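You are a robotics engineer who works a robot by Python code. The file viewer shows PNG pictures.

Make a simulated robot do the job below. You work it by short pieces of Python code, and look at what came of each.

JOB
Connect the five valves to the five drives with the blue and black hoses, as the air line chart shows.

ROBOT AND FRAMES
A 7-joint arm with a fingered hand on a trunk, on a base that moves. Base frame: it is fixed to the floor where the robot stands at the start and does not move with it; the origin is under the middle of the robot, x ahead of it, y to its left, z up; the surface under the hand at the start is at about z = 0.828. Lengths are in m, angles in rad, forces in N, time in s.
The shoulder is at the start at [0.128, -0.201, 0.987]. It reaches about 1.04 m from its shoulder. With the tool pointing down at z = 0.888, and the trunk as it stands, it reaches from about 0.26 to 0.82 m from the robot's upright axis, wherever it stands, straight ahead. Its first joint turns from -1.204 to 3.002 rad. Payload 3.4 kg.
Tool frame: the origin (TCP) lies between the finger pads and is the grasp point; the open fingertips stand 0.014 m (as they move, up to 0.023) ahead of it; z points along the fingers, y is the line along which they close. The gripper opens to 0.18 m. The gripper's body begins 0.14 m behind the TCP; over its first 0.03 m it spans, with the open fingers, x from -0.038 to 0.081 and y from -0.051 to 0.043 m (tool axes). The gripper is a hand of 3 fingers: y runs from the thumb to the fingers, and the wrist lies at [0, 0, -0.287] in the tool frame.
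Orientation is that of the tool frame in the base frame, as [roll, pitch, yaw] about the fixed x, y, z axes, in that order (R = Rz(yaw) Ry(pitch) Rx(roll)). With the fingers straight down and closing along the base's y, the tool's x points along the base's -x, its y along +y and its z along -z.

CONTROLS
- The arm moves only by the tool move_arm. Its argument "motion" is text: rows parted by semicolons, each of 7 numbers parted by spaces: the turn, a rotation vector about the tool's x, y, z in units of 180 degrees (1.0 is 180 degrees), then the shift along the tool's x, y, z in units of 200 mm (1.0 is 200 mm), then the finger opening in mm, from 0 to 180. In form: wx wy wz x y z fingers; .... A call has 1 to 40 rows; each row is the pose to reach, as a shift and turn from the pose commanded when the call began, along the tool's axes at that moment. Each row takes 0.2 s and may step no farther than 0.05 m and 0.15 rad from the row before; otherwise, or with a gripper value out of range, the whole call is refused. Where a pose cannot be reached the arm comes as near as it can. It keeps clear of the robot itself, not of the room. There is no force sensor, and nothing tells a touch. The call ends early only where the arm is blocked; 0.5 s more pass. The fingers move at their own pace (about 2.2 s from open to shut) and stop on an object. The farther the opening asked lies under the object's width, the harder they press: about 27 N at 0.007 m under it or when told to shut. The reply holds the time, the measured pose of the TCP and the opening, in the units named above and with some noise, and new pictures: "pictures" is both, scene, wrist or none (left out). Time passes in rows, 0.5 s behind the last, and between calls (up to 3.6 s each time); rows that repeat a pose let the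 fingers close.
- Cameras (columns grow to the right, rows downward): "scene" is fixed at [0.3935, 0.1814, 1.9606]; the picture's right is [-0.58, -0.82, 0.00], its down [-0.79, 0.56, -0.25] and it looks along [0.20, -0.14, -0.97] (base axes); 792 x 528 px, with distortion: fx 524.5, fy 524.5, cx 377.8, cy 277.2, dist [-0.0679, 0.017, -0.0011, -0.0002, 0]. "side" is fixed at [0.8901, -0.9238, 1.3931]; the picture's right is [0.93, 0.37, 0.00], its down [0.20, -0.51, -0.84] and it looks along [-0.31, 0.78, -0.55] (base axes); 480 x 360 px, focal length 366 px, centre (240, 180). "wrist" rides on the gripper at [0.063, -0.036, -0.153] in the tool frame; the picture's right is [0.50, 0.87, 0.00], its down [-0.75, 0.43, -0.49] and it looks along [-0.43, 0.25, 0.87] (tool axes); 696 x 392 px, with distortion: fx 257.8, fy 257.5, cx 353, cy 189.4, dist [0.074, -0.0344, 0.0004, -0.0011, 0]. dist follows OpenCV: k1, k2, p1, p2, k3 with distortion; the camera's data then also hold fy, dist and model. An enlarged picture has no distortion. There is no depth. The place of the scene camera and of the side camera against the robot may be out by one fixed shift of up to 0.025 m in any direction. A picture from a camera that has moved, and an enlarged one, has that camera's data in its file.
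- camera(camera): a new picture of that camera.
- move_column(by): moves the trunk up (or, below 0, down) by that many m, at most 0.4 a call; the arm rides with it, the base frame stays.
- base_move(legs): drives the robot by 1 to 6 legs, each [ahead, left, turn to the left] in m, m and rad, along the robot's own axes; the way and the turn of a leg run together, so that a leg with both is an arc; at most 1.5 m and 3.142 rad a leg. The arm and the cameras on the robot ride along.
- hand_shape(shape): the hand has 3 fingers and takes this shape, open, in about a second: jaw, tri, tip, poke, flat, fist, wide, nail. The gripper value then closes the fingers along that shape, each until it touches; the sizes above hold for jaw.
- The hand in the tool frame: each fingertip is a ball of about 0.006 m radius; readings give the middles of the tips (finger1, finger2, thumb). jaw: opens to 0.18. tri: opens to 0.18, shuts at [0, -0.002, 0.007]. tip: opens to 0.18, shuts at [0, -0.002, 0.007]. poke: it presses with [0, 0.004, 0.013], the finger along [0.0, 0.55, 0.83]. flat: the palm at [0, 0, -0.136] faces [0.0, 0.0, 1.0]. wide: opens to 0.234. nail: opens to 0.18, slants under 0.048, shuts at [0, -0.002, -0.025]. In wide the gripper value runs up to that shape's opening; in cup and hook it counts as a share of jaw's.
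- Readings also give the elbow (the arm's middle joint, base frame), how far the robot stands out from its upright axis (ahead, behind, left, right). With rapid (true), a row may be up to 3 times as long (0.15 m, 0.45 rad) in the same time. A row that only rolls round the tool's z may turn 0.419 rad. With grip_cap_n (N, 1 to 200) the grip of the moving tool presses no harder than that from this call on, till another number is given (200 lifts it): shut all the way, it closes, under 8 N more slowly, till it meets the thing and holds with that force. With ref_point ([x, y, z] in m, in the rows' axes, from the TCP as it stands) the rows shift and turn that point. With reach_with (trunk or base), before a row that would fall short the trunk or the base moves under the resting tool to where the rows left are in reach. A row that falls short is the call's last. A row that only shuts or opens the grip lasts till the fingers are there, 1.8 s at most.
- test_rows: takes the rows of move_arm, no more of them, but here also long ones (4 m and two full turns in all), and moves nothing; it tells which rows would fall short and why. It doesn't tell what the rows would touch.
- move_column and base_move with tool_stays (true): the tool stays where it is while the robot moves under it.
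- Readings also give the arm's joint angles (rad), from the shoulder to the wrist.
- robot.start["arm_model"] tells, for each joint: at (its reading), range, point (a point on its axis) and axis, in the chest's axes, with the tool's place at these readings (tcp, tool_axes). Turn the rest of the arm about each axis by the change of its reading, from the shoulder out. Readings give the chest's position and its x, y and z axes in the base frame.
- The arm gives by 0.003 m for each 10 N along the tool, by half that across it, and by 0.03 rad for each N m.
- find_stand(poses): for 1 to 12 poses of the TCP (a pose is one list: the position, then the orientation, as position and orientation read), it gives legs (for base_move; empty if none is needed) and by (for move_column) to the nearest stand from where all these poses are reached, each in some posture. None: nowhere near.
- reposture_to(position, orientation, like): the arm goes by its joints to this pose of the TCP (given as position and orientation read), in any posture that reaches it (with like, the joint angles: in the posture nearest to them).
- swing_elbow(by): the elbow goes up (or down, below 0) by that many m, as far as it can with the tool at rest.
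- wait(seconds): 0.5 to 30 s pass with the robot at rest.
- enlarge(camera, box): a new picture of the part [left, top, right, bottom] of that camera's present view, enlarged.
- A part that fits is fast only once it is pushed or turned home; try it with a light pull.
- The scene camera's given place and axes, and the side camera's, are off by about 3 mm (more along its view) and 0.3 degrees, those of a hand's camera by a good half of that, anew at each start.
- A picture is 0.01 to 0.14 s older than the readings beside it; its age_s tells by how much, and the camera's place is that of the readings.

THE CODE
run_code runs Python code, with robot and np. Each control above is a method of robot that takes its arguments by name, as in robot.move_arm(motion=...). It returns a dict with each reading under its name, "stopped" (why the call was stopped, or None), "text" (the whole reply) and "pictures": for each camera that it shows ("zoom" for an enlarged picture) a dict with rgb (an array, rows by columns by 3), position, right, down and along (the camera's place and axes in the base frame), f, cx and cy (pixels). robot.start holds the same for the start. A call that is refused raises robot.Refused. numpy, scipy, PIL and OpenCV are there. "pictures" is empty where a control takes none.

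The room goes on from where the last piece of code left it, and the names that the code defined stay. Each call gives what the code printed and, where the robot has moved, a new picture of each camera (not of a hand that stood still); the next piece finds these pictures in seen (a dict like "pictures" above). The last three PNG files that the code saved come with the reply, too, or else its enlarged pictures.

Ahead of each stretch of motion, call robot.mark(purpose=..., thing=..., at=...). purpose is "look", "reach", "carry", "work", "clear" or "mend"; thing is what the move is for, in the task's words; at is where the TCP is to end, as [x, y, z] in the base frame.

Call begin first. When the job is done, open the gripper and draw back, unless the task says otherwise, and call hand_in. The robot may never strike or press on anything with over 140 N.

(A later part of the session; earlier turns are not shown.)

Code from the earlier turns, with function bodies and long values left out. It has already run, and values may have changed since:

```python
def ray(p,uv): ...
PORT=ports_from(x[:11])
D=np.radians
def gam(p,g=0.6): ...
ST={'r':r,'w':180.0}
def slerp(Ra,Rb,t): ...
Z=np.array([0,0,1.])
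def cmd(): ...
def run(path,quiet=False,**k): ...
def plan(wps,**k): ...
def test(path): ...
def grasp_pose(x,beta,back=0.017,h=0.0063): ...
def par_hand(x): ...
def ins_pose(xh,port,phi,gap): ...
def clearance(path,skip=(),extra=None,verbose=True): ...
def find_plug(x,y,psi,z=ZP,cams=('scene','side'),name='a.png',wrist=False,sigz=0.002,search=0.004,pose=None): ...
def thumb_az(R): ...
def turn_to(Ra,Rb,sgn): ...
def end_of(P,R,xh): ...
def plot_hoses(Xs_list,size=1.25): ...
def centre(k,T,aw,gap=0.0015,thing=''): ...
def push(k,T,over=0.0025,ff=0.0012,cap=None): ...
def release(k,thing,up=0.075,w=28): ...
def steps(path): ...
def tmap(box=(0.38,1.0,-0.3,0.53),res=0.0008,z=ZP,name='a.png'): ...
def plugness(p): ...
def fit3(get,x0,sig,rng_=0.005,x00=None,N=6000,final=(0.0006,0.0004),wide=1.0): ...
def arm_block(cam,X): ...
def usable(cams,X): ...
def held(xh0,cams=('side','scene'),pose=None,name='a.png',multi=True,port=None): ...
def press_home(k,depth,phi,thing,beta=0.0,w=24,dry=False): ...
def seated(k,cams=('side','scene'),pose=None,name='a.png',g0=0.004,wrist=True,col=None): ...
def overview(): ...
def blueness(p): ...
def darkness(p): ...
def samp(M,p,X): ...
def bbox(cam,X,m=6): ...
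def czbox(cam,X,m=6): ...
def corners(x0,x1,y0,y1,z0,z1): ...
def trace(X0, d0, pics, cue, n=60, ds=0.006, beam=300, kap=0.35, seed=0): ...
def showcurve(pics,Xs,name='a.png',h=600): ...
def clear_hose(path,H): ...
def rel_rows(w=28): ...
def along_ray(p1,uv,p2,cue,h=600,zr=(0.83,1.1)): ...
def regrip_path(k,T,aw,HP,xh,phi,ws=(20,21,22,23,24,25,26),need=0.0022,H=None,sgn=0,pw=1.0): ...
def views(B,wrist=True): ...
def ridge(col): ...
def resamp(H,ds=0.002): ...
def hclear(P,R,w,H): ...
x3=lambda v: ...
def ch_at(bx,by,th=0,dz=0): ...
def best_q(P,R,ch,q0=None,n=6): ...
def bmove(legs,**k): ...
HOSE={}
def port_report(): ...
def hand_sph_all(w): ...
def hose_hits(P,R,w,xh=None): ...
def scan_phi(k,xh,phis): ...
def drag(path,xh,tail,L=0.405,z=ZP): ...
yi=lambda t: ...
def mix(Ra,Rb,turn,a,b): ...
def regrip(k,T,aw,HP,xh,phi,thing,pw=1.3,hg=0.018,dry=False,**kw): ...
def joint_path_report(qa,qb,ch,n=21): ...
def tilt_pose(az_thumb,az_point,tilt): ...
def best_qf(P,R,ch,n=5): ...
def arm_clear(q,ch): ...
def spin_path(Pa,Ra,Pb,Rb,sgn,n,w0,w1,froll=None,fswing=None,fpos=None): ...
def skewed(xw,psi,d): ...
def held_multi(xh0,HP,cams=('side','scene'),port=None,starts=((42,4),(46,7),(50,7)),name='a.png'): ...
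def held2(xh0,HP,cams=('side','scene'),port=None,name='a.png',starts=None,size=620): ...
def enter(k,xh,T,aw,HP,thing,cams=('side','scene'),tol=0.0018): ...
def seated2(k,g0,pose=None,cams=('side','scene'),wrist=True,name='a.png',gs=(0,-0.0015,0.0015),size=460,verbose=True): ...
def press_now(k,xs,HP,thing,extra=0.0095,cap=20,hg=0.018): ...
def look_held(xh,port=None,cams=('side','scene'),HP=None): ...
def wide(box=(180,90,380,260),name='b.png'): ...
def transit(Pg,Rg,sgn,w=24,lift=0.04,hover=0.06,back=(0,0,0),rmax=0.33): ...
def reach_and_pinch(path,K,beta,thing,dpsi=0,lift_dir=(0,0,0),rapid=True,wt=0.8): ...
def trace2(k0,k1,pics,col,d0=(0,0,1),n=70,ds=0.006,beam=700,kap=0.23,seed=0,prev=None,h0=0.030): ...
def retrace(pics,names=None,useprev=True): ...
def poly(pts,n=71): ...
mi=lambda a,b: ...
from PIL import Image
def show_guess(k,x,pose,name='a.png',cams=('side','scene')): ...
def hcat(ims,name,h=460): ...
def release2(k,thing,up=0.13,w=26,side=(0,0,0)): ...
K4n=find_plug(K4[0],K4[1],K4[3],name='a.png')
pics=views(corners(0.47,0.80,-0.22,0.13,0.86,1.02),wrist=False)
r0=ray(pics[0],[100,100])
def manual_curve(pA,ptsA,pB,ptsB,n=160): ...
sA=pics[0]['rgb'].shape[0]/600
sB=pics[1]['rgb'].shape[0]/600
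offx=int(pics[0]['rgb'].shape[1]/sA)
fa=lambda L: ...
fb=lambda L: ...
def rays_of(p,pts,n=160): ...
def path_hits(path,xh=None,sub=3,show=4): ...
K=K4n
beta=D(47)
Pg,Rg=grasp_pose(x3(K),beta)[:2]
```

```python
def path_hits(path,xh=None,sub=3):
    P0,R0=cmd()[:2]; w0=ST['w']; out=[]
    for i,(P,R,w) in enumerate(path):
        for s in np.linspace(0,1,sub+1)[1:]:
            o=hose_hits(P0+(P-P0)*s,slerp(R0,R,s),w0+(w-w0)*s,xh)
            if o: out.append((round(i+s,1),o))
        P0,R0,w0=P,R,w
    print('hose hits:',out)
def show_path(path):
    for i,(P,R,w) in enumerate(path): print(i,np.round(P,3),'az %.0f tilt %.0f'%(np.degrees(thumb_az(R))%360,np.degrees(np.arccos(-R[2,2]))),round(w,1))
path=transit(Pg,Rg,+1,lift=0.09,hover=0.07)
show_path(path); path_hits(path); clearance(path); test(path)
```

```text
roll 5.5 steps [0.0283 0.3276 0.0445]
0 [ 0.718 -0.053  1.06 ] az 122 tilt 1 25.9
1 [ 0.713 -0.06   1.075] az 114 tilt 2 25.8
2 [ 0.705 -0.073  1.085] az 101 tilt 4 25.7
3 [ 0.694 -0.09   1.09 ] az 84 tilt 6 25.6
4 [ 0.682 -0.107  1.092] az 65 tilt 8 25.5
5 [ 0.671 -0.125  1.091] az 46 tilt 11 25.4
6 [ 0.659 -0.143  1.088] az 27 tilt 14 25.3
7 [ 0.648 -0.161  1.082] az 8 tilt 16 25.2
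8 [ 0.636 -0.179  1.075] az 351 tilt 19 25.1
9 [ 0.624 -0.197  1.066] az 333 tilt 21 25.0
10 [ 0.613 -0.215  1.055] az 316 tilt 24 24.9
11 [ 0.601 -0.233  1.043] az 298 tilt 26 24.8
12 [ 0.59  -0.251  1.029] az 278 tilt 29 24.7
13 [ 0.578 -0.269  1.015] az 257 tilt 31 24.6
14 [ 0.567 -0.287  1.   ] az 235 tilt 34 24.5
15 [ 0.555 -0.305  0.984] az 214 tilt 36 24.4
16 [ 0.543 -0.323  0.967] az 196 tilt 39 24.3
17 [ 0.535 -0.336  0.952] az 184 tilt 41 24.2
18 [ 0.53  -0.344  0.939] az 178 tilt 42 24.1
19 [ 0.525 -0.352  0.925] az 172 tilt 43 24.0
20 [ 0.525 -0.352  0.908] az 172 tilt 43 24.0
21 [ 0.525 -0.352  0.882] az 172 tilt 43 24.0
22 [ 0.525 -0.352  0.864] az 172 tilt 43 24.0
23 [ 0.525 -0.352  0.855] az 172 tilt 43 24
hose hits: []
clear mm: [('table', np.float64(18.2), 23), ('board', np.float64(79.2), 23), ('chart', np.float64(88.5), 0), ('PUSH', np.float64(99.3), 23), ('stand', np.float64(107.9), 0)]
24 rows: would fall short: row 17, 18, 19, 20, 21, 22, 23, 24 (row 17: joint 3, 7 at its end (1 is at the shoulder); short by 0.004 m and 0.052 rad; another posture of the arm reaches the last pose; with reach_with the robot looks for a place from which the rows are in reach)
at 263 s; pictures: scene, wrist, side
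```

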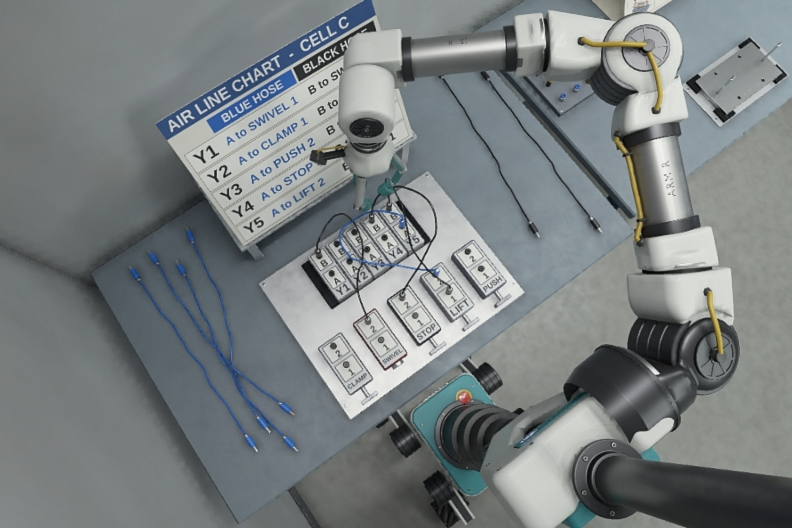

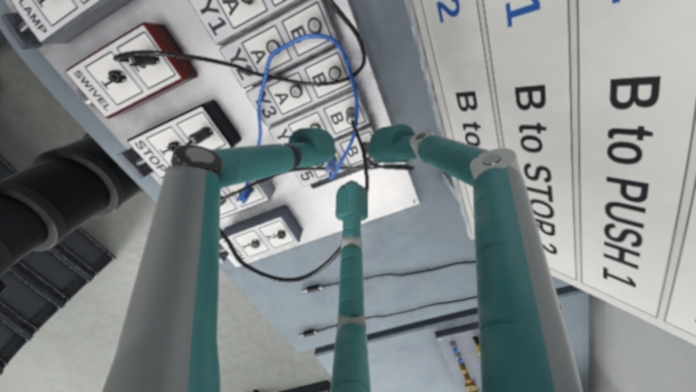

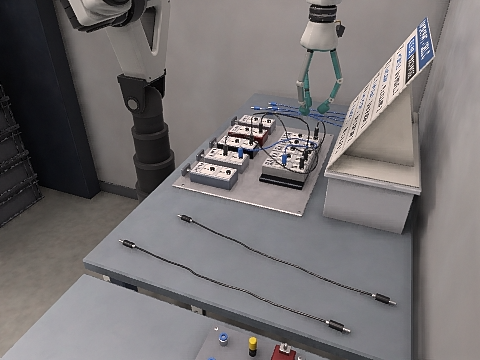

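```python
path=transit(Pg,Rg,-1,lift=0.09,hover=0.06)
show_path(path); path_hits(path); clearance(path); test(path)
```

```text
roll -0.78 steps [0.0452 0.1068 0.0739]
0 [ 0.715 -0.056  1.071] az 128 tilt 1 25.8
1 [ 0.702 -0.078  1.087] az 131 tilt 4 25.7
2 [ 0.682 -0.107  1.09 ] az 136 tilt 8 25.5
3 [ 0.663 -0.137  1.086] az 141 tilt 13 25.3
4 [ 0.644 -0.167  1.076] az 145 tilt 17 25.2
5 [ 0.624 -0.197  1.061] az 150 tilt 21 25.0
6 [ 0.605 -0.227  1.041] az 155 tilt 25 24.8
7 [ 0.586 -0.257  1.018] az 159 tilt 30 24.7
8 [ 0.567 -0.287  0.992] az 164 tilt 34 24.5
9 [ 0.547 -0.317  0.964] az 168 tilt 38 24.3
10 [ 0.533 -0.339  0.938] az 170 tilt 41 24.2
11 [ 0.525 -0.352  0.915] az 172 tilt 43 24.0
12 [ 0.525 -0.352  0.899] az 172 tilt 43 24.0
13 [ 0.525 -0.352  0.878] az 172 tilt 43 24.0
14 [ 0.525 -0.352  0.863] az 172 tilt 43 24.0
15 [ 0.525 -0.352  0.855] az 172 tilt 43 24
hose hits: []
clear mm: [('table', np.float64(18.2), 15), ('board', np.float64(79.2), 15), ('chart', np.float64(96.3), 0), ('PUSH', np.float64(99.3), 15), ('stand', np.float64(118.8), 0)]
16 rows: every row is in reach
at 263 s; pictures: scene, wrist, side
```

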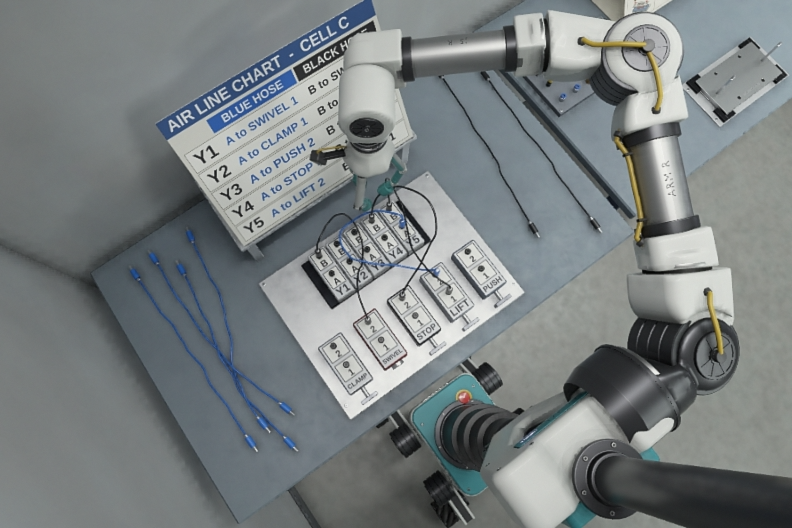

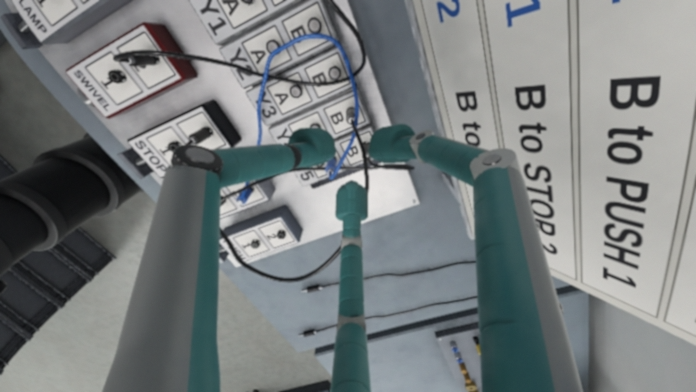

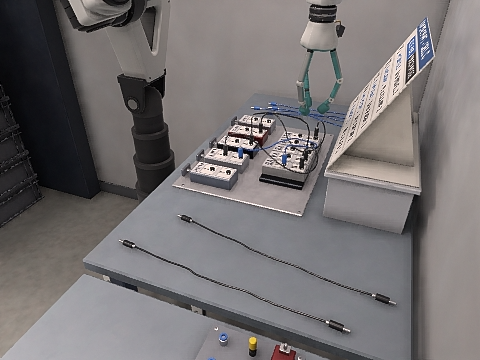

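```python
res=reach_and_pinch(path,K,beta,'black hose for Y3 B to PUSH 1',rapid=False)
xh,T,aw,HP=res; print(xh,T,aw)
```

```text
t 266.6 pos [0.5234, -0.3527, 0.8549] ori [-2.392, 0.002, 1.422] w 0.0238 stopped None
 tips [[0.0162, 0.0084, 0.0074], [-0.016, 0.0084, 0.0075], [0.0007, -0.0192, 0.0075]] 
 q [1.482, 1.028, -2.016, 1.381, -1.189, 1.703, -2.705] elbow [0.4296, -0.5156, 1.2322] chest [0.1887, -0.0077, 1.2717]
 err mm [-1.3 -1.1 -0.4] cam [0.7 1.5 0.3] rad [-0.0021 -0.0006 -0.0039]
plug [ 0.5084 -0.348   0.8265] psi 171.6 pitch -0.0 [(75, 63)]
wrist - fixed [0.214  1.1906] -0.09639259748666397
t 268.2 pos [0.5129, -0.3493, 0.8353] ori [-2.39, 0.0, 1.432] w 0.0148 stopped None
 tips [[0.0113, 0.0043, 0.0058], [-0.0107, 0.0045, 0.0062], [-0.0003, -0.0091, 0.0061]] 
 q [1.445, 1.031, -2.019, 1.398, -1.204, 1.663, -2.705] elbow [0.4289, -0.517, 1.2247] chest [0.1887, -0.0076, 1.2717]
 err mm [ 1.1 -0.6 -0.1] cam [0.8 0.1 0.8] rad [0.0002 0.0011 0.0069]
span 0.022
t 269.5 pos [0.5113, -0.3485, 0.8609] ori [-2.39, 0.002, 1.432] w 0.0146 stopped None
 tips [[0.0113, 0.0043, 0.0058], [-0.0107, 0.0045, 0.0062], [-0.0003, -0.0091, 0.0061]] 
 q [1.484, 1.059, -2.0, 1.44, -1.204, 1.707, -2.677] elbow [0.4221, -0.5184, 1.2339] chest [0.1887, -0.0077, 1.2717]
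 err mm [-0.5  0.2 -0.2] cam [0.9 0.1 0.3] rad [-0.0018  0.0014  0.0069]
in hand M [1.1 5.6 6.5] beta 43.9 side 1.1 back 15.6 shift [-1.1 -0.1  0.5] ['side', 'scene'] [(38, 30), (47, 44), (56, 40)] 
 tip [ 0.4834 -0.3439  0.851 ] axis [-0.9862  0.1569 -0.0527]
[0.0011 0.0056 0.0065 0.7665 0.0191 0.0156] [ 0.4834 -0.3439  0.851 ] [-0.9862  0.1569 -0.0527]
at 270 s; pictures: scene, wrist, side, c.png, a.png
```

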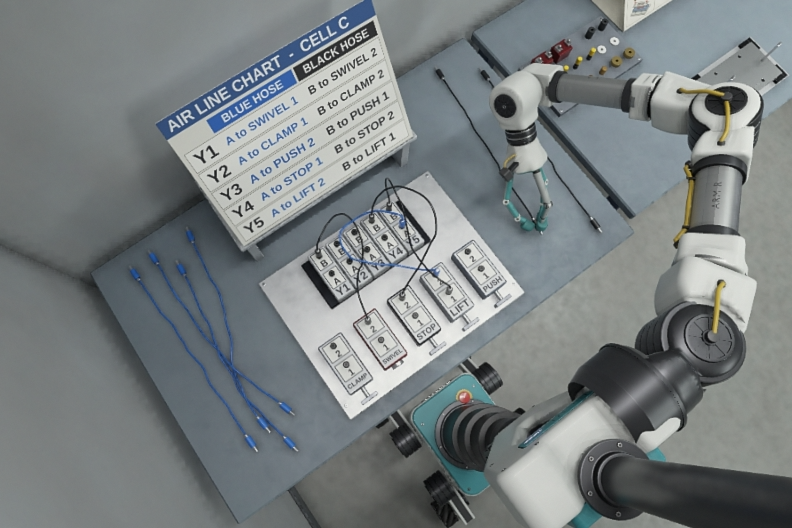

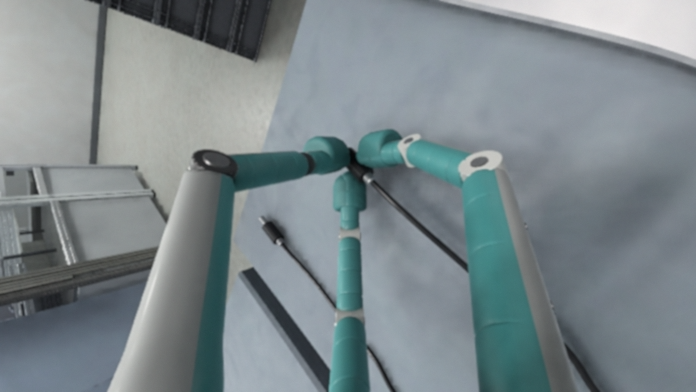

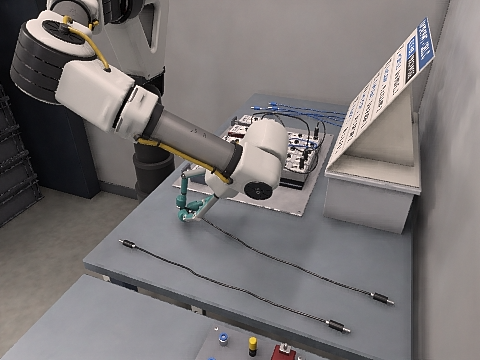

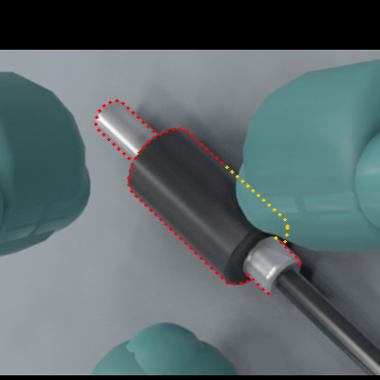

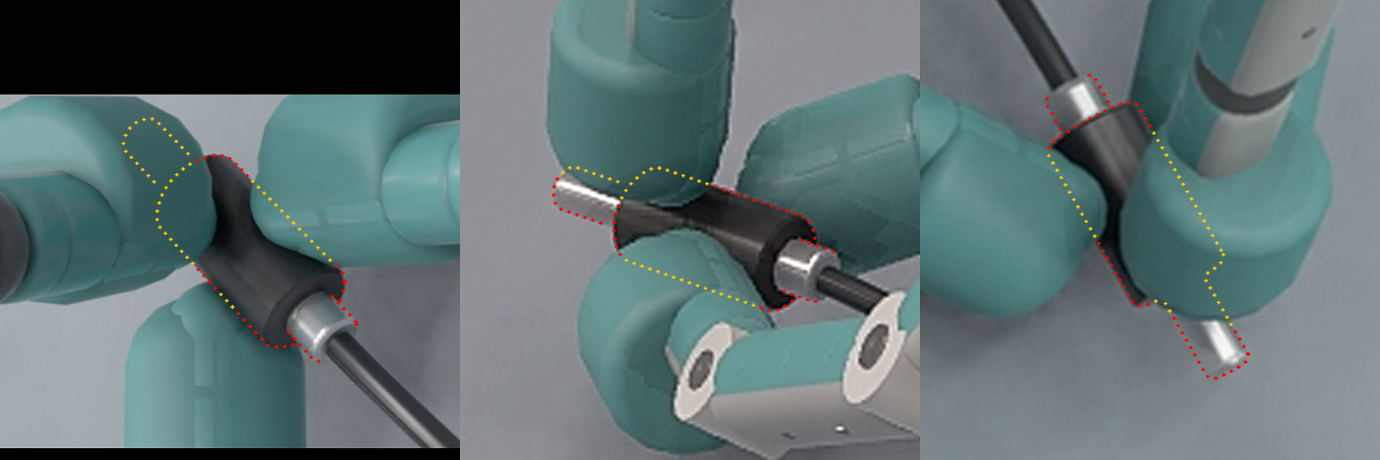

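```python
scan_phi('PUSH1',xh,[110,125,140,150,160,172])
```

```text
110 [('LIFT1', 16), ('LIFT', 17)] slant {} hover {} upright {} q 0.31
125 [('LIFT', 19), ('PUSH2', 28)] slant {} hover {} upright {} q 0.25
140 [('LIFT', 23), ('PUSH2', 30)] slant {} hover {} upright {} q 0.11
150 [('LIFT', 29), ('PUSH2', 32)] slant {} hover {} upright {} q -0.04
160 [('PUSH2', 34), ('LIFT', 37)] slant {} hover {} upright {} q -2.2
172 [('PUSH2', 37), ('board', 39)] slant {} hover {} upright {} q -5.1
at 270 s; pictures: none, as the robot has not moved
```

```python
def carry_path(k,xh,phi,sgn,pts,gap=0.006,hov=0.035,fy=None,fp=None,vs=0.04,vr=0.135,n=24,dxy=(0,0)):
    """pts: via points of the TCP between the start and the hover pose"""
    Pi,Ri=ins_pose(xh,PORT[k],phi,gap)[:2]
    Pi=Pi+np.r_[dxy,0]
    Pc,Rc=cmd()[:2]; w=ST['w']
    turn=turn_to(Rc,Ri,sgn)
    Q=np.array([Pc]+[np.array(p,float) for p in pts]+[Pi+Z*hov])
    s=np.r_[0,np.cumsum(np.linalg.norm(np.diff(Q,axis=0),axis=1))]; s/=s[-1]
    from scipy.interpolate import PchipInterpolator
    f=PchipInterpolator(s,Q)
    fy=fy or (lambda t:np.clip((t-0.08)/0.87,0,1)); fp=fp or (lambda t:np.clip((t-0.1)/0.9,0,1))
    wps=[(f(t),mix(Rc,Ri,turn,float(fp(t)),float(fy(t))),w) for t in np.linspace(0,1,n+1)[1:]]
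    wps+=[(Pi+Z*hov*0.4,Ri,w),(Pi,Ri,w)]
    path=plan(wps,vs=vs,vr=vr,blend=0.6)
    print('turn %.0f'%np.degrees(turn),'steps',steps(path))
    return path,Pi,Ri
def tip_track(path,xh):
    out=[]
    for P,R,w in path:
        C,a=par_hand(xh); out.append(P+R@(C+a*0.013))
    return np.array(out)
print(par_hand(xh), end_of(*cmd()[:2],xh))
path,Pi,Ri=carry_path('PUSH1',xh,D(128),-1,[(0.508,-0.33,0.90),(0.503,-0.26,0.945)])
show_path(path); path_hits(path,xh); clearance(path,skip=('PUSH1',)); test(path)
print(tip_track(path,xh))
print(drag(path,xh,(0.943,-0.418)))
```

```text
(array([ 0.0014, -0.0052,  0.0177]), array([ 0.0191, -0.6935,  0.7202])) (array([ 0.5258, -0.35  ,  0.8533]), array([ 0.985 , -0.1638,  0.0538]), array([0.164 , 0.9865, 0.001 ]))
turn -45 steps [[0.0136 0.0213 0.0185]
 [0.0181 0.0849 0.0765]
 [0.0146 0.124  0.1135]
 [0.0143 0.1281 0.1165]
 [0.0153 0.1282 0.1152]
 [0.0156 0.1282 0.1141]
 [0.0159 0.1349 0.1193]
 [0.0141 0.1282 0.113 ]
 [0.0135 0.1282 0.1131]
 [0.0136 0.1282 0.1136]
 [0.014  0.1282 0.1144]
 [0.0145 0.1282 0.1156]
 [0.0157 0.1342 0.1234]
 [0.0151 0.1143 0.1097]
 [0.0189 0.0572 0.0567]
 [0.0153 0.0078 0.0078]]
0 [ 0.511 -0.344  0.874] az 171 tilt 42 9.0
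1 [ 0.509 -0.336  0.89 ] az 168 tilt 38 9.0
2 [ 0.508 -0.328  0.902] az 165 tilt 32 9.0
3 [ 0.507 -0.318  0.913] az 161 tilt 25 9.0
4 [ 0.506 -0.307  0.923] az 158 tilt 19 9.0
5 [ 0.505 -0.294  0.932] az 154 tilt 12 9.0
6 [ 0.504 -0.28   0.94 ] az 151 tilt 5 9.0
7 [ 0.504 -0.267  0.944] az 147 tilt 1 9.0
8 [ 0.502 -0.253  0.945] az 144 tilt 8 9.0
9 [ 0.501 -0.24   0.945] az 140 tilt 14 9.0
10 [ 0.499 -0.226  0.945] az 137 tilt 21 9.0
11 [ 0.498 -0.212  0.944] az 133 tilt 27 9.0
12 [ 0.496 -0.196  0.943] az 130 tilt 34 9.0
13 [ 0.494 -0.182  0.938] az 128 tilt 40 9.0
14 [ 0.493 -0.174  0.921] az 127 tilt 43 9.0
15 [ 0.492 -0.173  0.906] az 127 tilt 44 9
hose hits: []
clear mm: [('PUSH', np.float64(25.6), 15), ('LIFT', np.float64(37.5), 15), ('table', np.float64(39.2), 0), ('LIFT1', np.float64(40.4), 15), ('PUSH2', np.float64(42.3), 15)]
16 rows: every row is in reach

[[ 0.4825 -0.3377  0.8632]
 [ 0.482  -0.3288  0.8774]
 [ 0.4828 -0.3194  0.8865]
 [ 0.4843 -0.3089  0.8942]
 [ 0.4861 -0.2972  0.9018]
 [ 0.4882 -0.2845  0.9087]
 [ 0.4906 -0.2709  0.9139]
 [ 0.4927 -0.2583  0.9162]
 [ 0.4946 -0.2462  0.9161]
 [ 0.4962 -0.2343  0.9151]
 [ 0.4975 -0.2225  0.9143]
 [ 0.4983 -0.2106  0.9135]
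 [ 0.4986 -0.1979  0.9126]
 [ 0.4986 -0.1863  0.9084]
 [ 0.4985 -0.1802  0.8916]
 [ 0.4985 -0.1793  0.8764]]
(array([ 0.8379, -0.3821]), np.float64(-29.829164433664513))
at 270 s; pictures: scene, wrist, side
```

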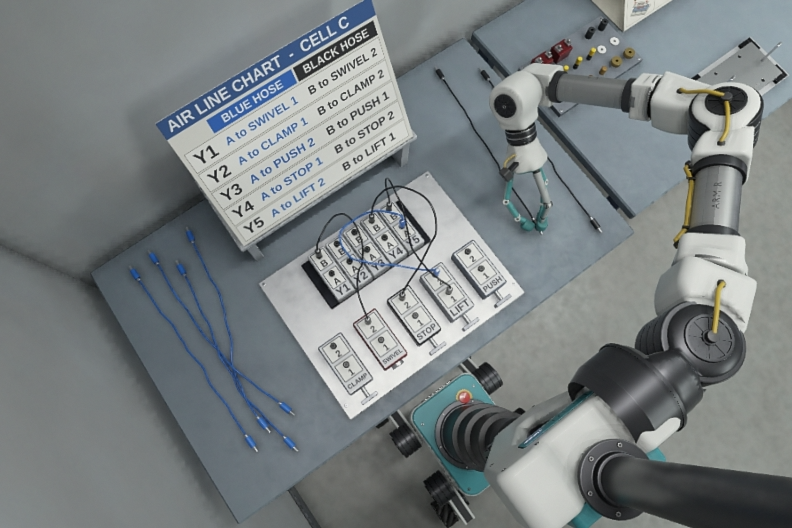

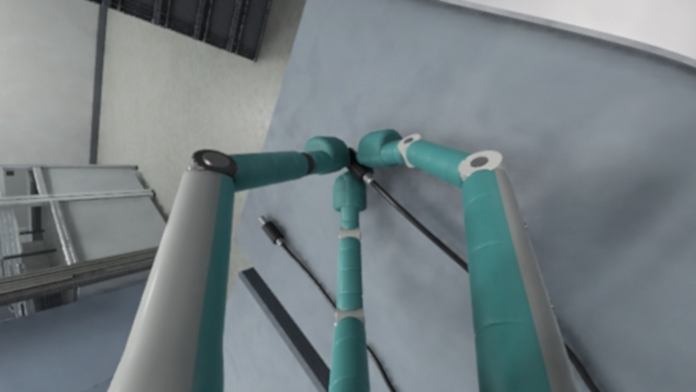

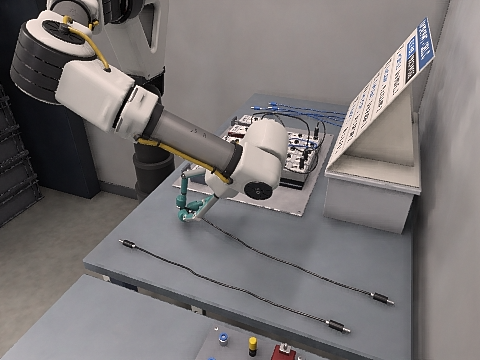

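```python
k='PUSH1'; thing='black hose plug into PUSH 1'
robot.mark(purpose='carry',thing=thing,at=list(map(float,Pi)))
run(path)
xh,T,aw,HP=look_held(xh,k); print(T-PORT[k],aw)
```

```text
t 273.9 pos [0.492, -0.174, 0.9051] ori [2.375, 0.018, 0.647] w 0.0132 stopped None
 tips [[0.0099, 0.0042, 0.0062], [-0.0107, 0.0045, 0.0062], [-0.0003, -0.0091, 0.0061]] 
 q [1.96, -0.115, -2.395, 2.314, -1.754, 1.454, 0.131] elbow [0.57, -0.1313, 1.3852] chest [0.1899, -0.0019, 1.2715]
 err mm [-0.5 -0.9 -0.7] cam [-0.2 -0.3 -0.8] rad [ 0.0006 -0.0009  0.0021]
rings [('PUSH2', [0.4, 1.6])] 
 corr [-0.7 -0.9  0.5] [-0.0002 -0.     -0.0003] res 0.2
in hand M [1.3 5.7 6.8] beta 45.6 side 0.2 back 16.3 shift [-0.3 -0.2  0.4] ['side'] [(36, 27), (68, 47)] 
 tip [ 0.497  -0.1805  0.8751] axis [-0.0294  0.0144 -0.9995]
68 [1.3 5.8 6.8] beta 45.8 side 0.3 back 16.4 [-0.3 -0.1  0.3] [(35, 27), (67, 49)] [ 0.497  -0.1805  0.8751] [-0.03   0.018 -0.999]
68 [1.3 5.8 6.8] beta 45.3 side 0.1 back 16.4 [-0.3 -0.1  0.3] [(35, 27), (67, 49)] [ 0.4971 -0.1807  0.8751] [-0.028  0.009 -1.   ]
65 [1.3 5.9 6.8] beta 45.4 side 0.2 back 16.5 [-0.3 -0.1  0.3] [(33, 28), (66, 45)] [ 0.4971 -0.1808  0.8751] [-0.028  0.011 -1.   ]
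[-0.0015 -0.0013  0.0047] [-0.0297  0.0176 -0.9994]
at 274 s; pictures: scene, wrist, side, a.png
```

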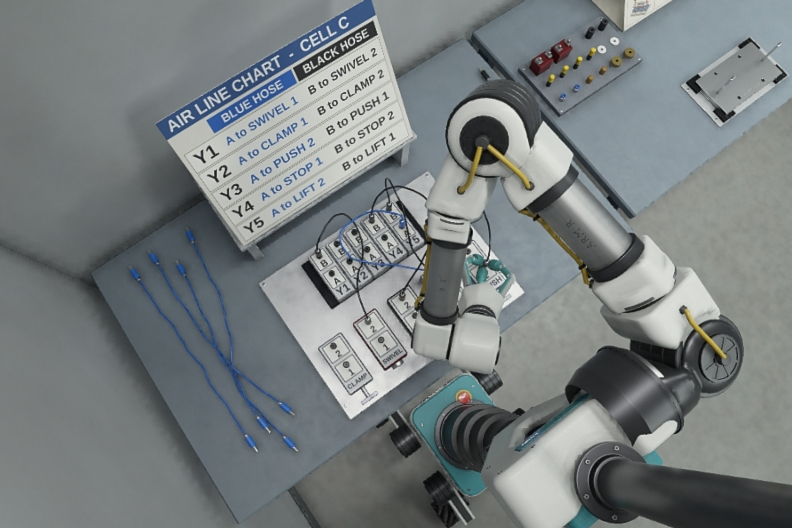

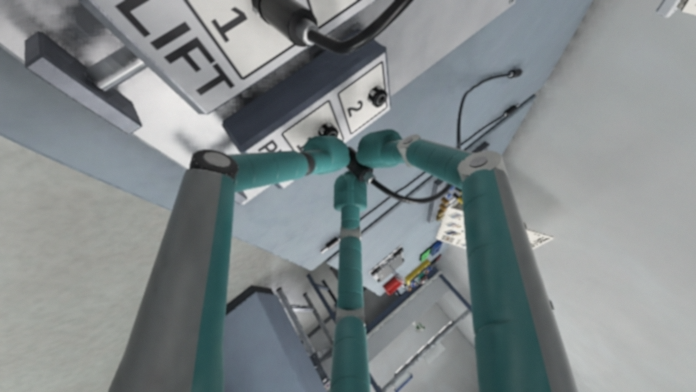

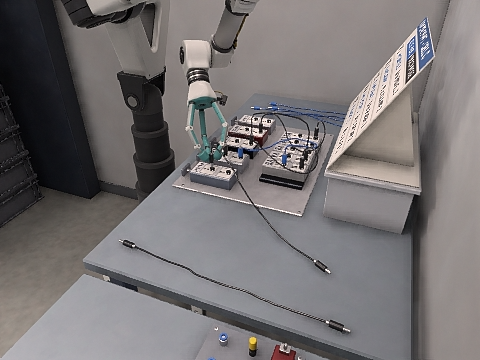

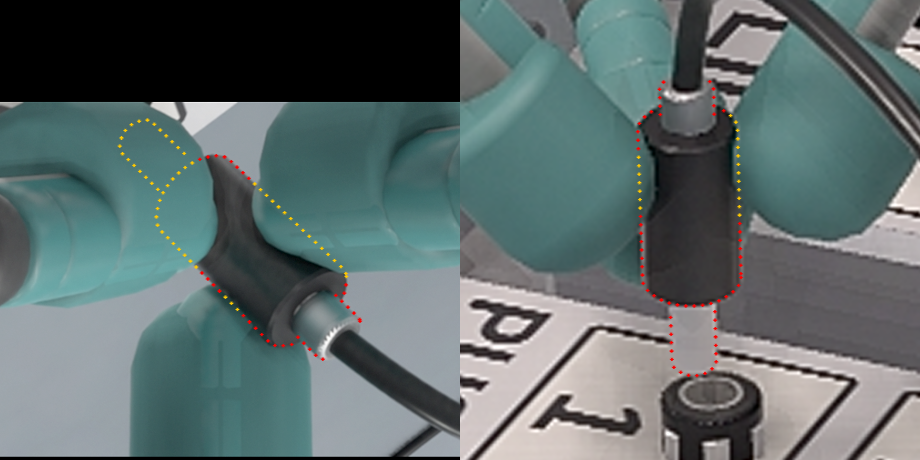

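```python
ok,xh,T,aw,HP=enter(k,xh,T,aw,HP,thing,cams=('side',))
print(ok,T-PORT[k],aw)
```

```text
t 274.9 pos [0.4925, -0.1728, 0.9012] ori [2.343, 0.006, 0.645] w 0.0132 stopped None
 tips [[0.0099, 0.0042, 0.0062], [-0.0107, 0.0045, 0.0062], [-0.0003, -0.0091, 0.0061]] 
 q [1.894, -0.108, -2.374, 2.295, -1.775, 1.545, 0.15] elbow [0.5772, -0.1376, 1.3643] chest [0.1898, -0.0023, 1.2716]
 err mm [-0.5 -1.5 -1.2] cam [ 0.7 -0.7 -0.9] rad [-0.0002 -0.      0.0005]
rings [('PUSH2', [1.2, -0.0])] 
 corr [-1.  -0.3 -0.2] [-0.      0.0002 -0.0001] res 0.1
79 [1.4 5.6 6.7] beta 45.7 side 0.2 back 16.2 [-0.2 -0.  -0.1] [(33, 31), (68, 53)] [ 0.4984 -0.1789  0.8713] [-0.001 -0.003 -1.   ]
75 [1.4 5.6 6.7] beta 45.6 side 0.1 back 16.2 [-0.2 -0.  -0.1] [(36, 29), (68, 53)] [ 0.4984 -0.1789  0.8713] [-0.001 -0.005 -1.   ]
75 [1.5 5.5 6.6] beta 45.5 side 0.1 back 16.1 [-0.3 -0.1 -0. ] [(33, 27), (68, 54)] [ 0.4984 -0.1789  0.8713] [-0.001 -0.006 -1.   ]
at mouth [-0.0927  0.402   0.8885]
t 276.3 pos [0.4917, -0.1706, 0.893] ori [2.342, 0.006, 0.645] w 0.0156 stopped None
 tips [[0.0098, 0.0053, 0.0063], [-0.0095, 0.0043, 0.0064], [0.0008, -0.0082, 0.0048]] 
 q [1.868, -0.12, -2.389, 2.278, -1.791, 1.545, 0.162] elbow [0.5747, -0.1308, 1.355] chest [0.1894, -0.002, 1.2716]
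 err mm [-0.7  0.2  1.5] cam [-1.4 -0.2  0.2] rad [-0.001  -0.0006  0.0005]
rings [('PUSH2', [0.8, -0.7])] 
 corr [-0.4  0.  -0.4] [ 0.      0.0002 -0.    ] res 0.1
in hand M [1.4 6.4 6.7] beta 43.1 side -0.0 back 14.6 shift [-0.4 -0.1  1.1] ['side'] [(33, 29), (42, 32)] 
 tip [ 0.4984 -0.1789  0.8639] axis [ 0.0237 -0.042  -0.9988]
63 [1.3 6.6 6.7] beta 42.9 side -0.0 back 14.8 [-0.3 -0.2  0.9] [(32, 29), (44, 37)] [ 0.4984 -0.179   0.8638] [ 0.025 -0.044 -0.999]
62 [1.3 6.6 6.7] beta 43.0 side -0.1 back 14.9 [-0.3 -0.2  0.9] [(32, 28), (44, 37)] [ 0.4983 -0.179   0.8638] [ 0.023 -0.044 -0.999]
60 [1.2 6.8 6.8] beta 42.1 side -0.5 back 15.0 [-0.2 -0.2  0.7] [(32, 27), (45, 37)] [ 0.4986 -0.1797  0.8639] [ 0.028 -0.061 -0.998]
after push [-0.1136  0.3004 -6.5659] off [-1.4124  0.0124  0.5522]
True [-0.0001  0.0003 -0.0066] [ 0.0246 -0.0441 -0.9987]
at 276 s; pictures: scene, wrist, side, a.png, b.png
```

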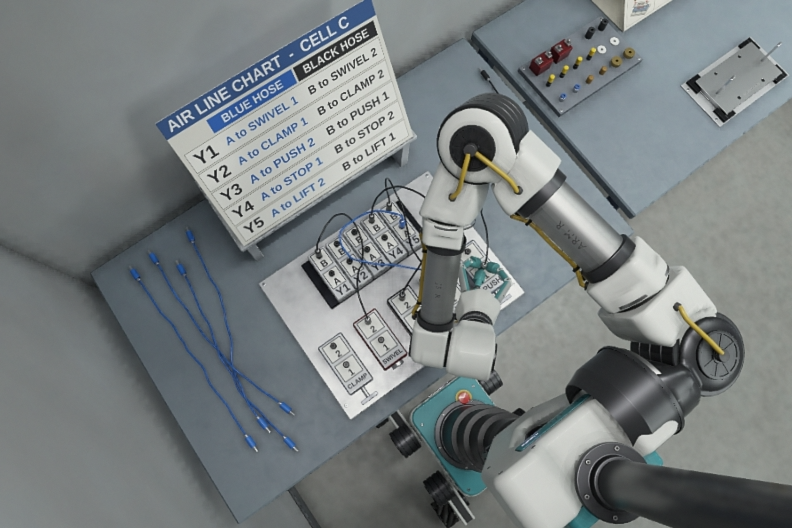

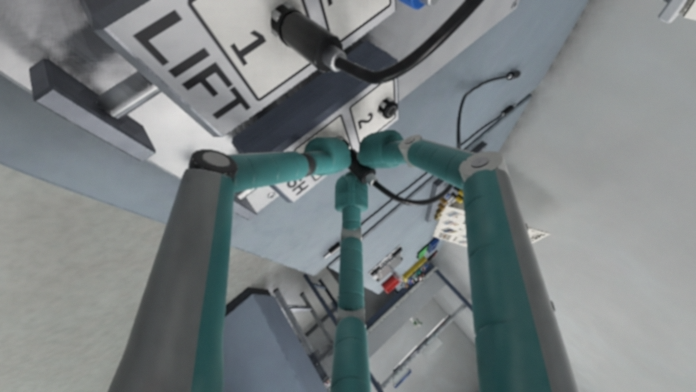

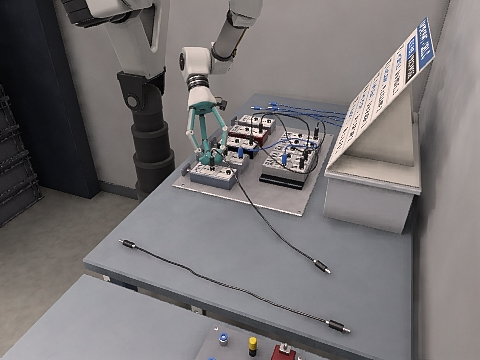

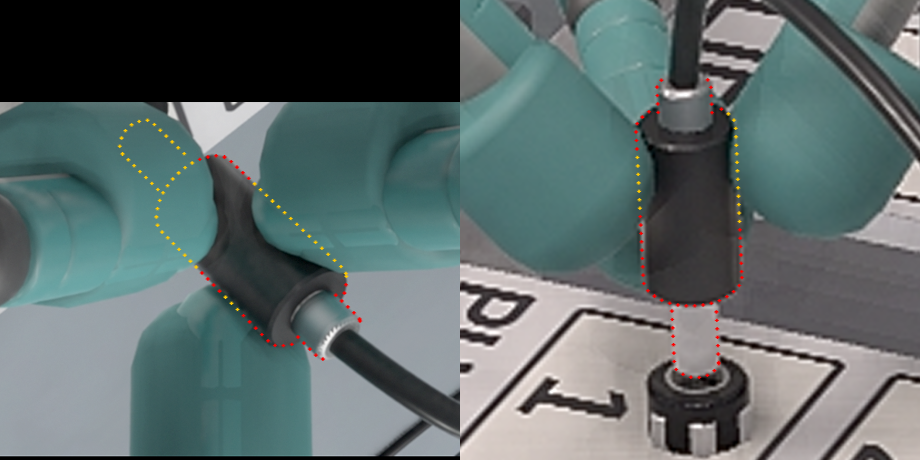

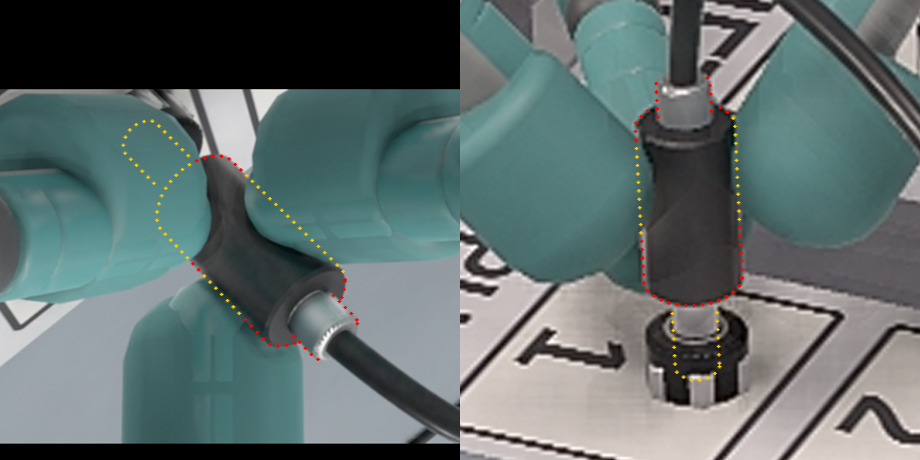

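```python
HP2,xs=regrip(k,T,aw,HP,xh,D(138),thing,cams=('side',))
print(HP2,xs)
```

```text
w 23 plug clear [1.9 2.1 2.5 3.  3.6 4.4 5.1]
clear mm: [('PUSH', np.float64(6.7), 0), ('LIFT', np.float64(19.0), 0), ('PUSH2', np.float64(28.4), 6), ('LIFT1', np.float64(40.0), 0), ('board', np.float64(40.7), 0)]
7 rows: every row is in reach

[{}, {}, {}, {}]
t 278.3 pos [0.4989, -0.1798, 0.9028] ori [-3.139, 0.003, 0.839] w 0.0237 stopped None
 tips [[0.0155, 0.0087, 0.0073], [-0.0153, 0.0099, 0.0074], [-0.0002, -0.018, 0.0071]] 
 q [2.007, 0.901, -2.313, 2.295, -1.649, 1.105, -1.086] elbow [0.4556, -0.4853, 1.3527] chest [0.1878, -0.0071, 1.2705]
 err mm [ 0.4 -0.5  1.2] cam [-0.2  0.2  1.8] rad [-0.0005  0.0039  0.0012]
rings [] 
 corr [0. 0. 0.] [0. 0. 0.] res None
off target [-0.1514 -0.2134  1.4991]
PUSH1 gap mm 6.7 tilt [-0.018 -0.04 ] off [ 0.  -0.6] ['side'] [(57, 46), (56, 43)] others [(82, np.float64(6.7)), (78, np.float64(6.7)), (77, np.float64(6.7)), (76, np.float64(7.8))]
(array([ 0.4983, -0.1795,  0.9031]), array([[ 0.6682,  0.744 , -0.0039],
       [ 0.744 , -0.6682, -0.0005],
       [-0.003 , -0.0026, -1.    ]])) [ 0.0067 -0.0181 -0.0399  0.     -0.0006]
at 278 s; pictures: scene, wrist, side, a.png
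```

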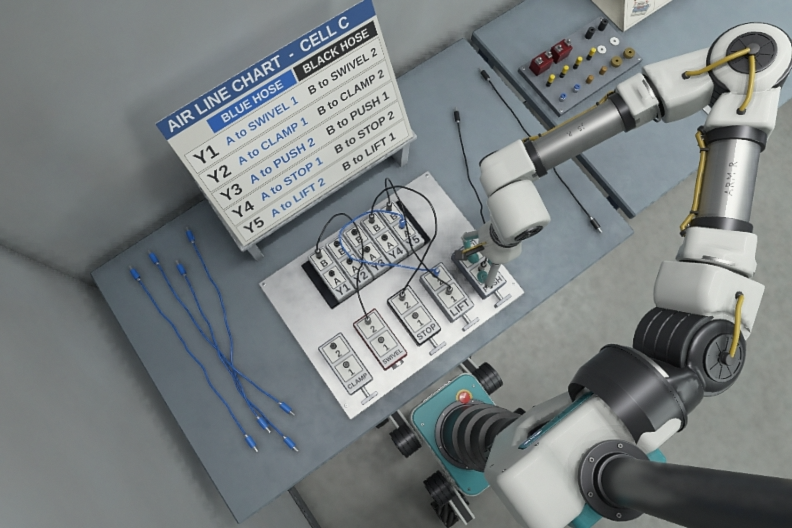

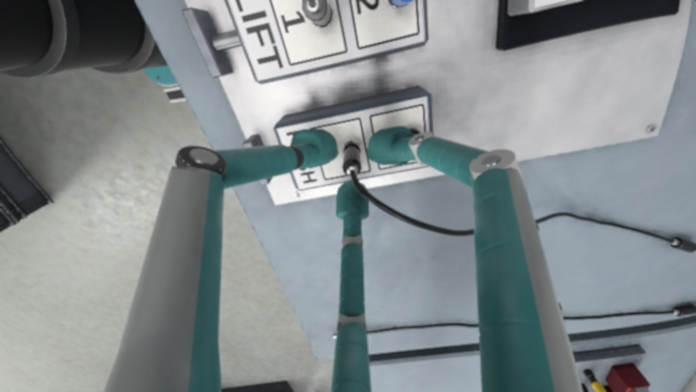

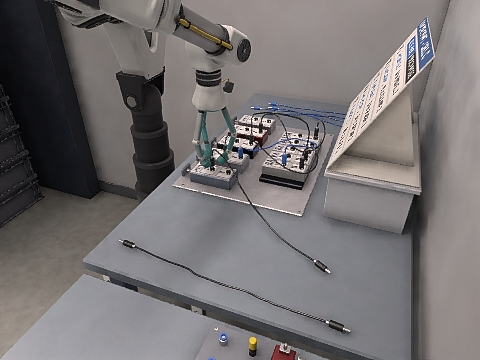

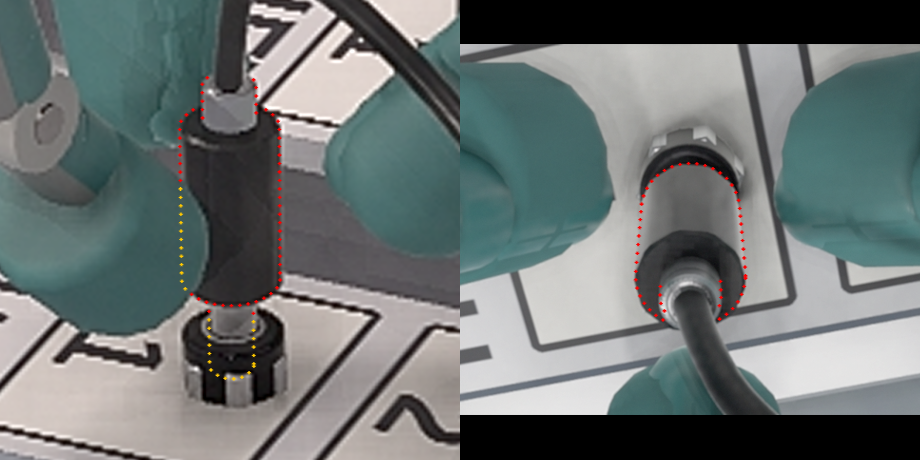

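```python
HP=press_now(k,xs,HP2,thing)
xs,im=seated2(k,0.001,pose=HP,cams=('side',))
Kt=find_plug(0.85,-0.385,D(-28),name='b.png',search=0.02); print(Kt)
```

```text
t 280.4 pos [0.4975, -0.1781, 0.8928] ori [3.134, -0.01, 0.838] w 0.0129 stopped None
 tips [[0.0077, 0.0036, 0.0045], [-0.0092, 0.0058, 0.0058], [0.0002, -0.0082, 0.0043]] 
 q [1.864, 0.958, -2.171, 2.297, -1.721, 1.187, -1.082] elbow [0.4504, -0.4973, 1.3211] chest [0.187, -0.0065, 1.2717]
 err mm [-0.2  0.5  6.1] cam [-0.8  0.6  8.3] rad [ 0.0024 -0.0123 -0.001 ]
rings [] 
 corr [0. 0. 0.] [0. 0. 0.] res None
arm gave mm [0.4013 0.7448 7.0125] went down 9.149233119727818
PUSH1 gap mm 0.2 tilt [-0.021 -0.003] off [ 0.1 -0.1] ['side'] [(20, 19), (23, 21)] others [(39, np.float64(0.2)), (39, np.float64(0.1)), (39, np.float64(0.2)), (39, np.float64(0.1))]
plug [ 0.8322 -0.3755  0.8274] psi 329.7 pitch 2.5 [(92, 37), (96, 30)]
[ 0.8322 -0.3755  0.8274 -0.5294  0.0431]
at 280 s; pictures: scene, wrist, side, a.png, b.png
```

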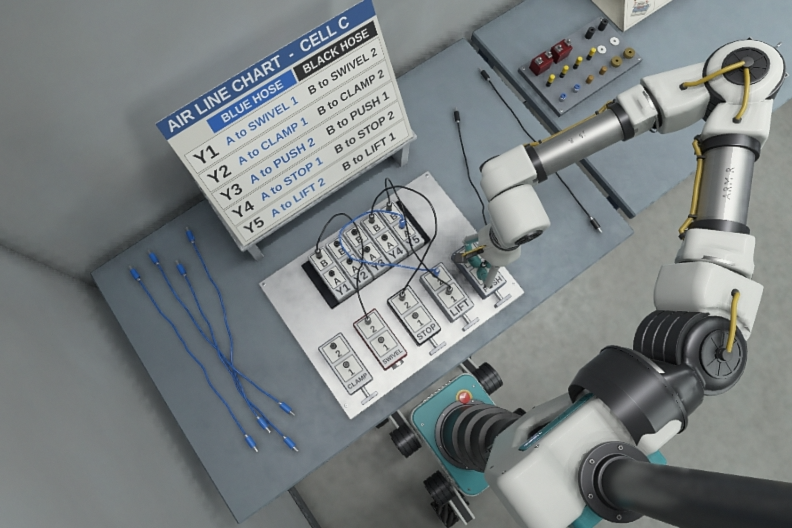

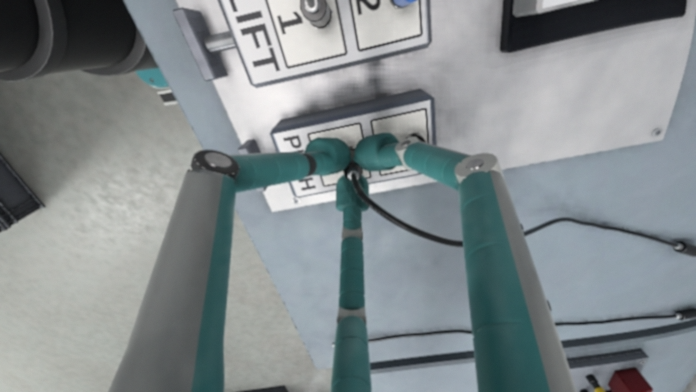

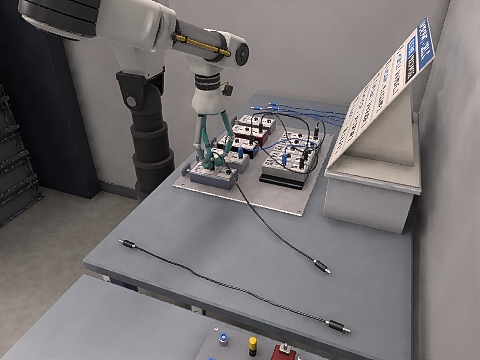

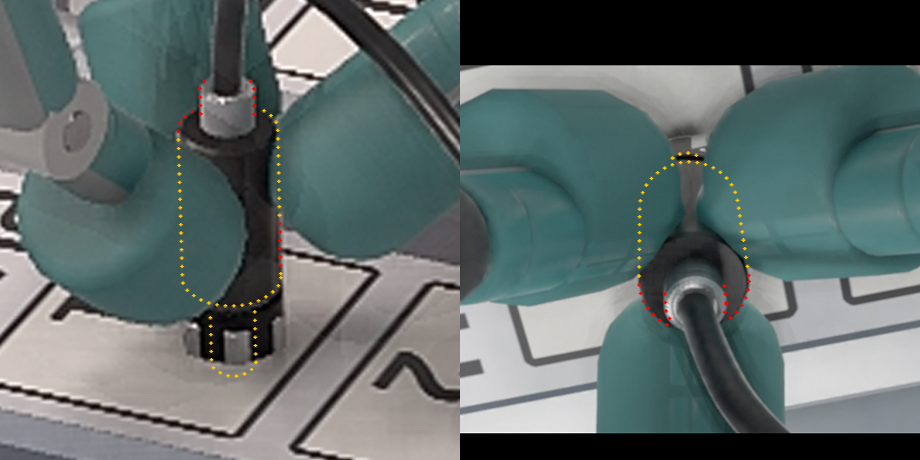

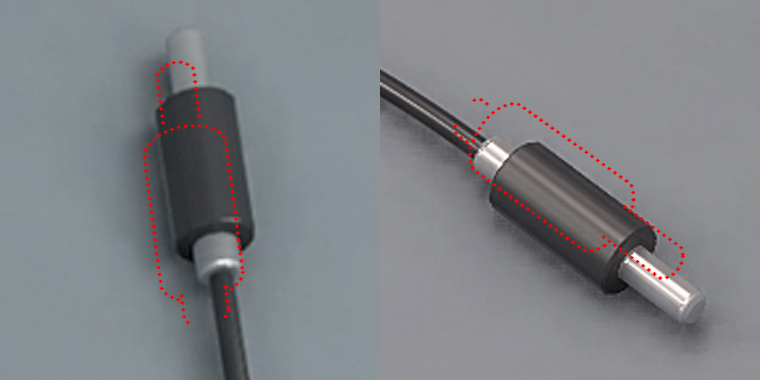

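```python
Kt=find_plug(0.8375,-0.381,D(-30),name='b.png',search=0.005); print(Kt)
Vv=views(corners(0.66,0.75,-0.04,0.06,0.87,0.91),wrist=False)
for i,p in enumerate(Vv): Image.fromarray(gam(p,0.7)).resize((p['rgb'].shape[1]*3//2,p['rgb'].shape[0]*3//2),Image.BICUBIC).save('v%d.png'%i)
```

```text
plug [ 0.837  -0.3816  0.8261] psi 330.4 pitch -0.3 [(93, 61), (96, 88)]
[ 0.837  -0.3816  0.8261 -0.5163 -0.005 ]
at 280 s; pictures: b.png, v0.png, v1.png
```

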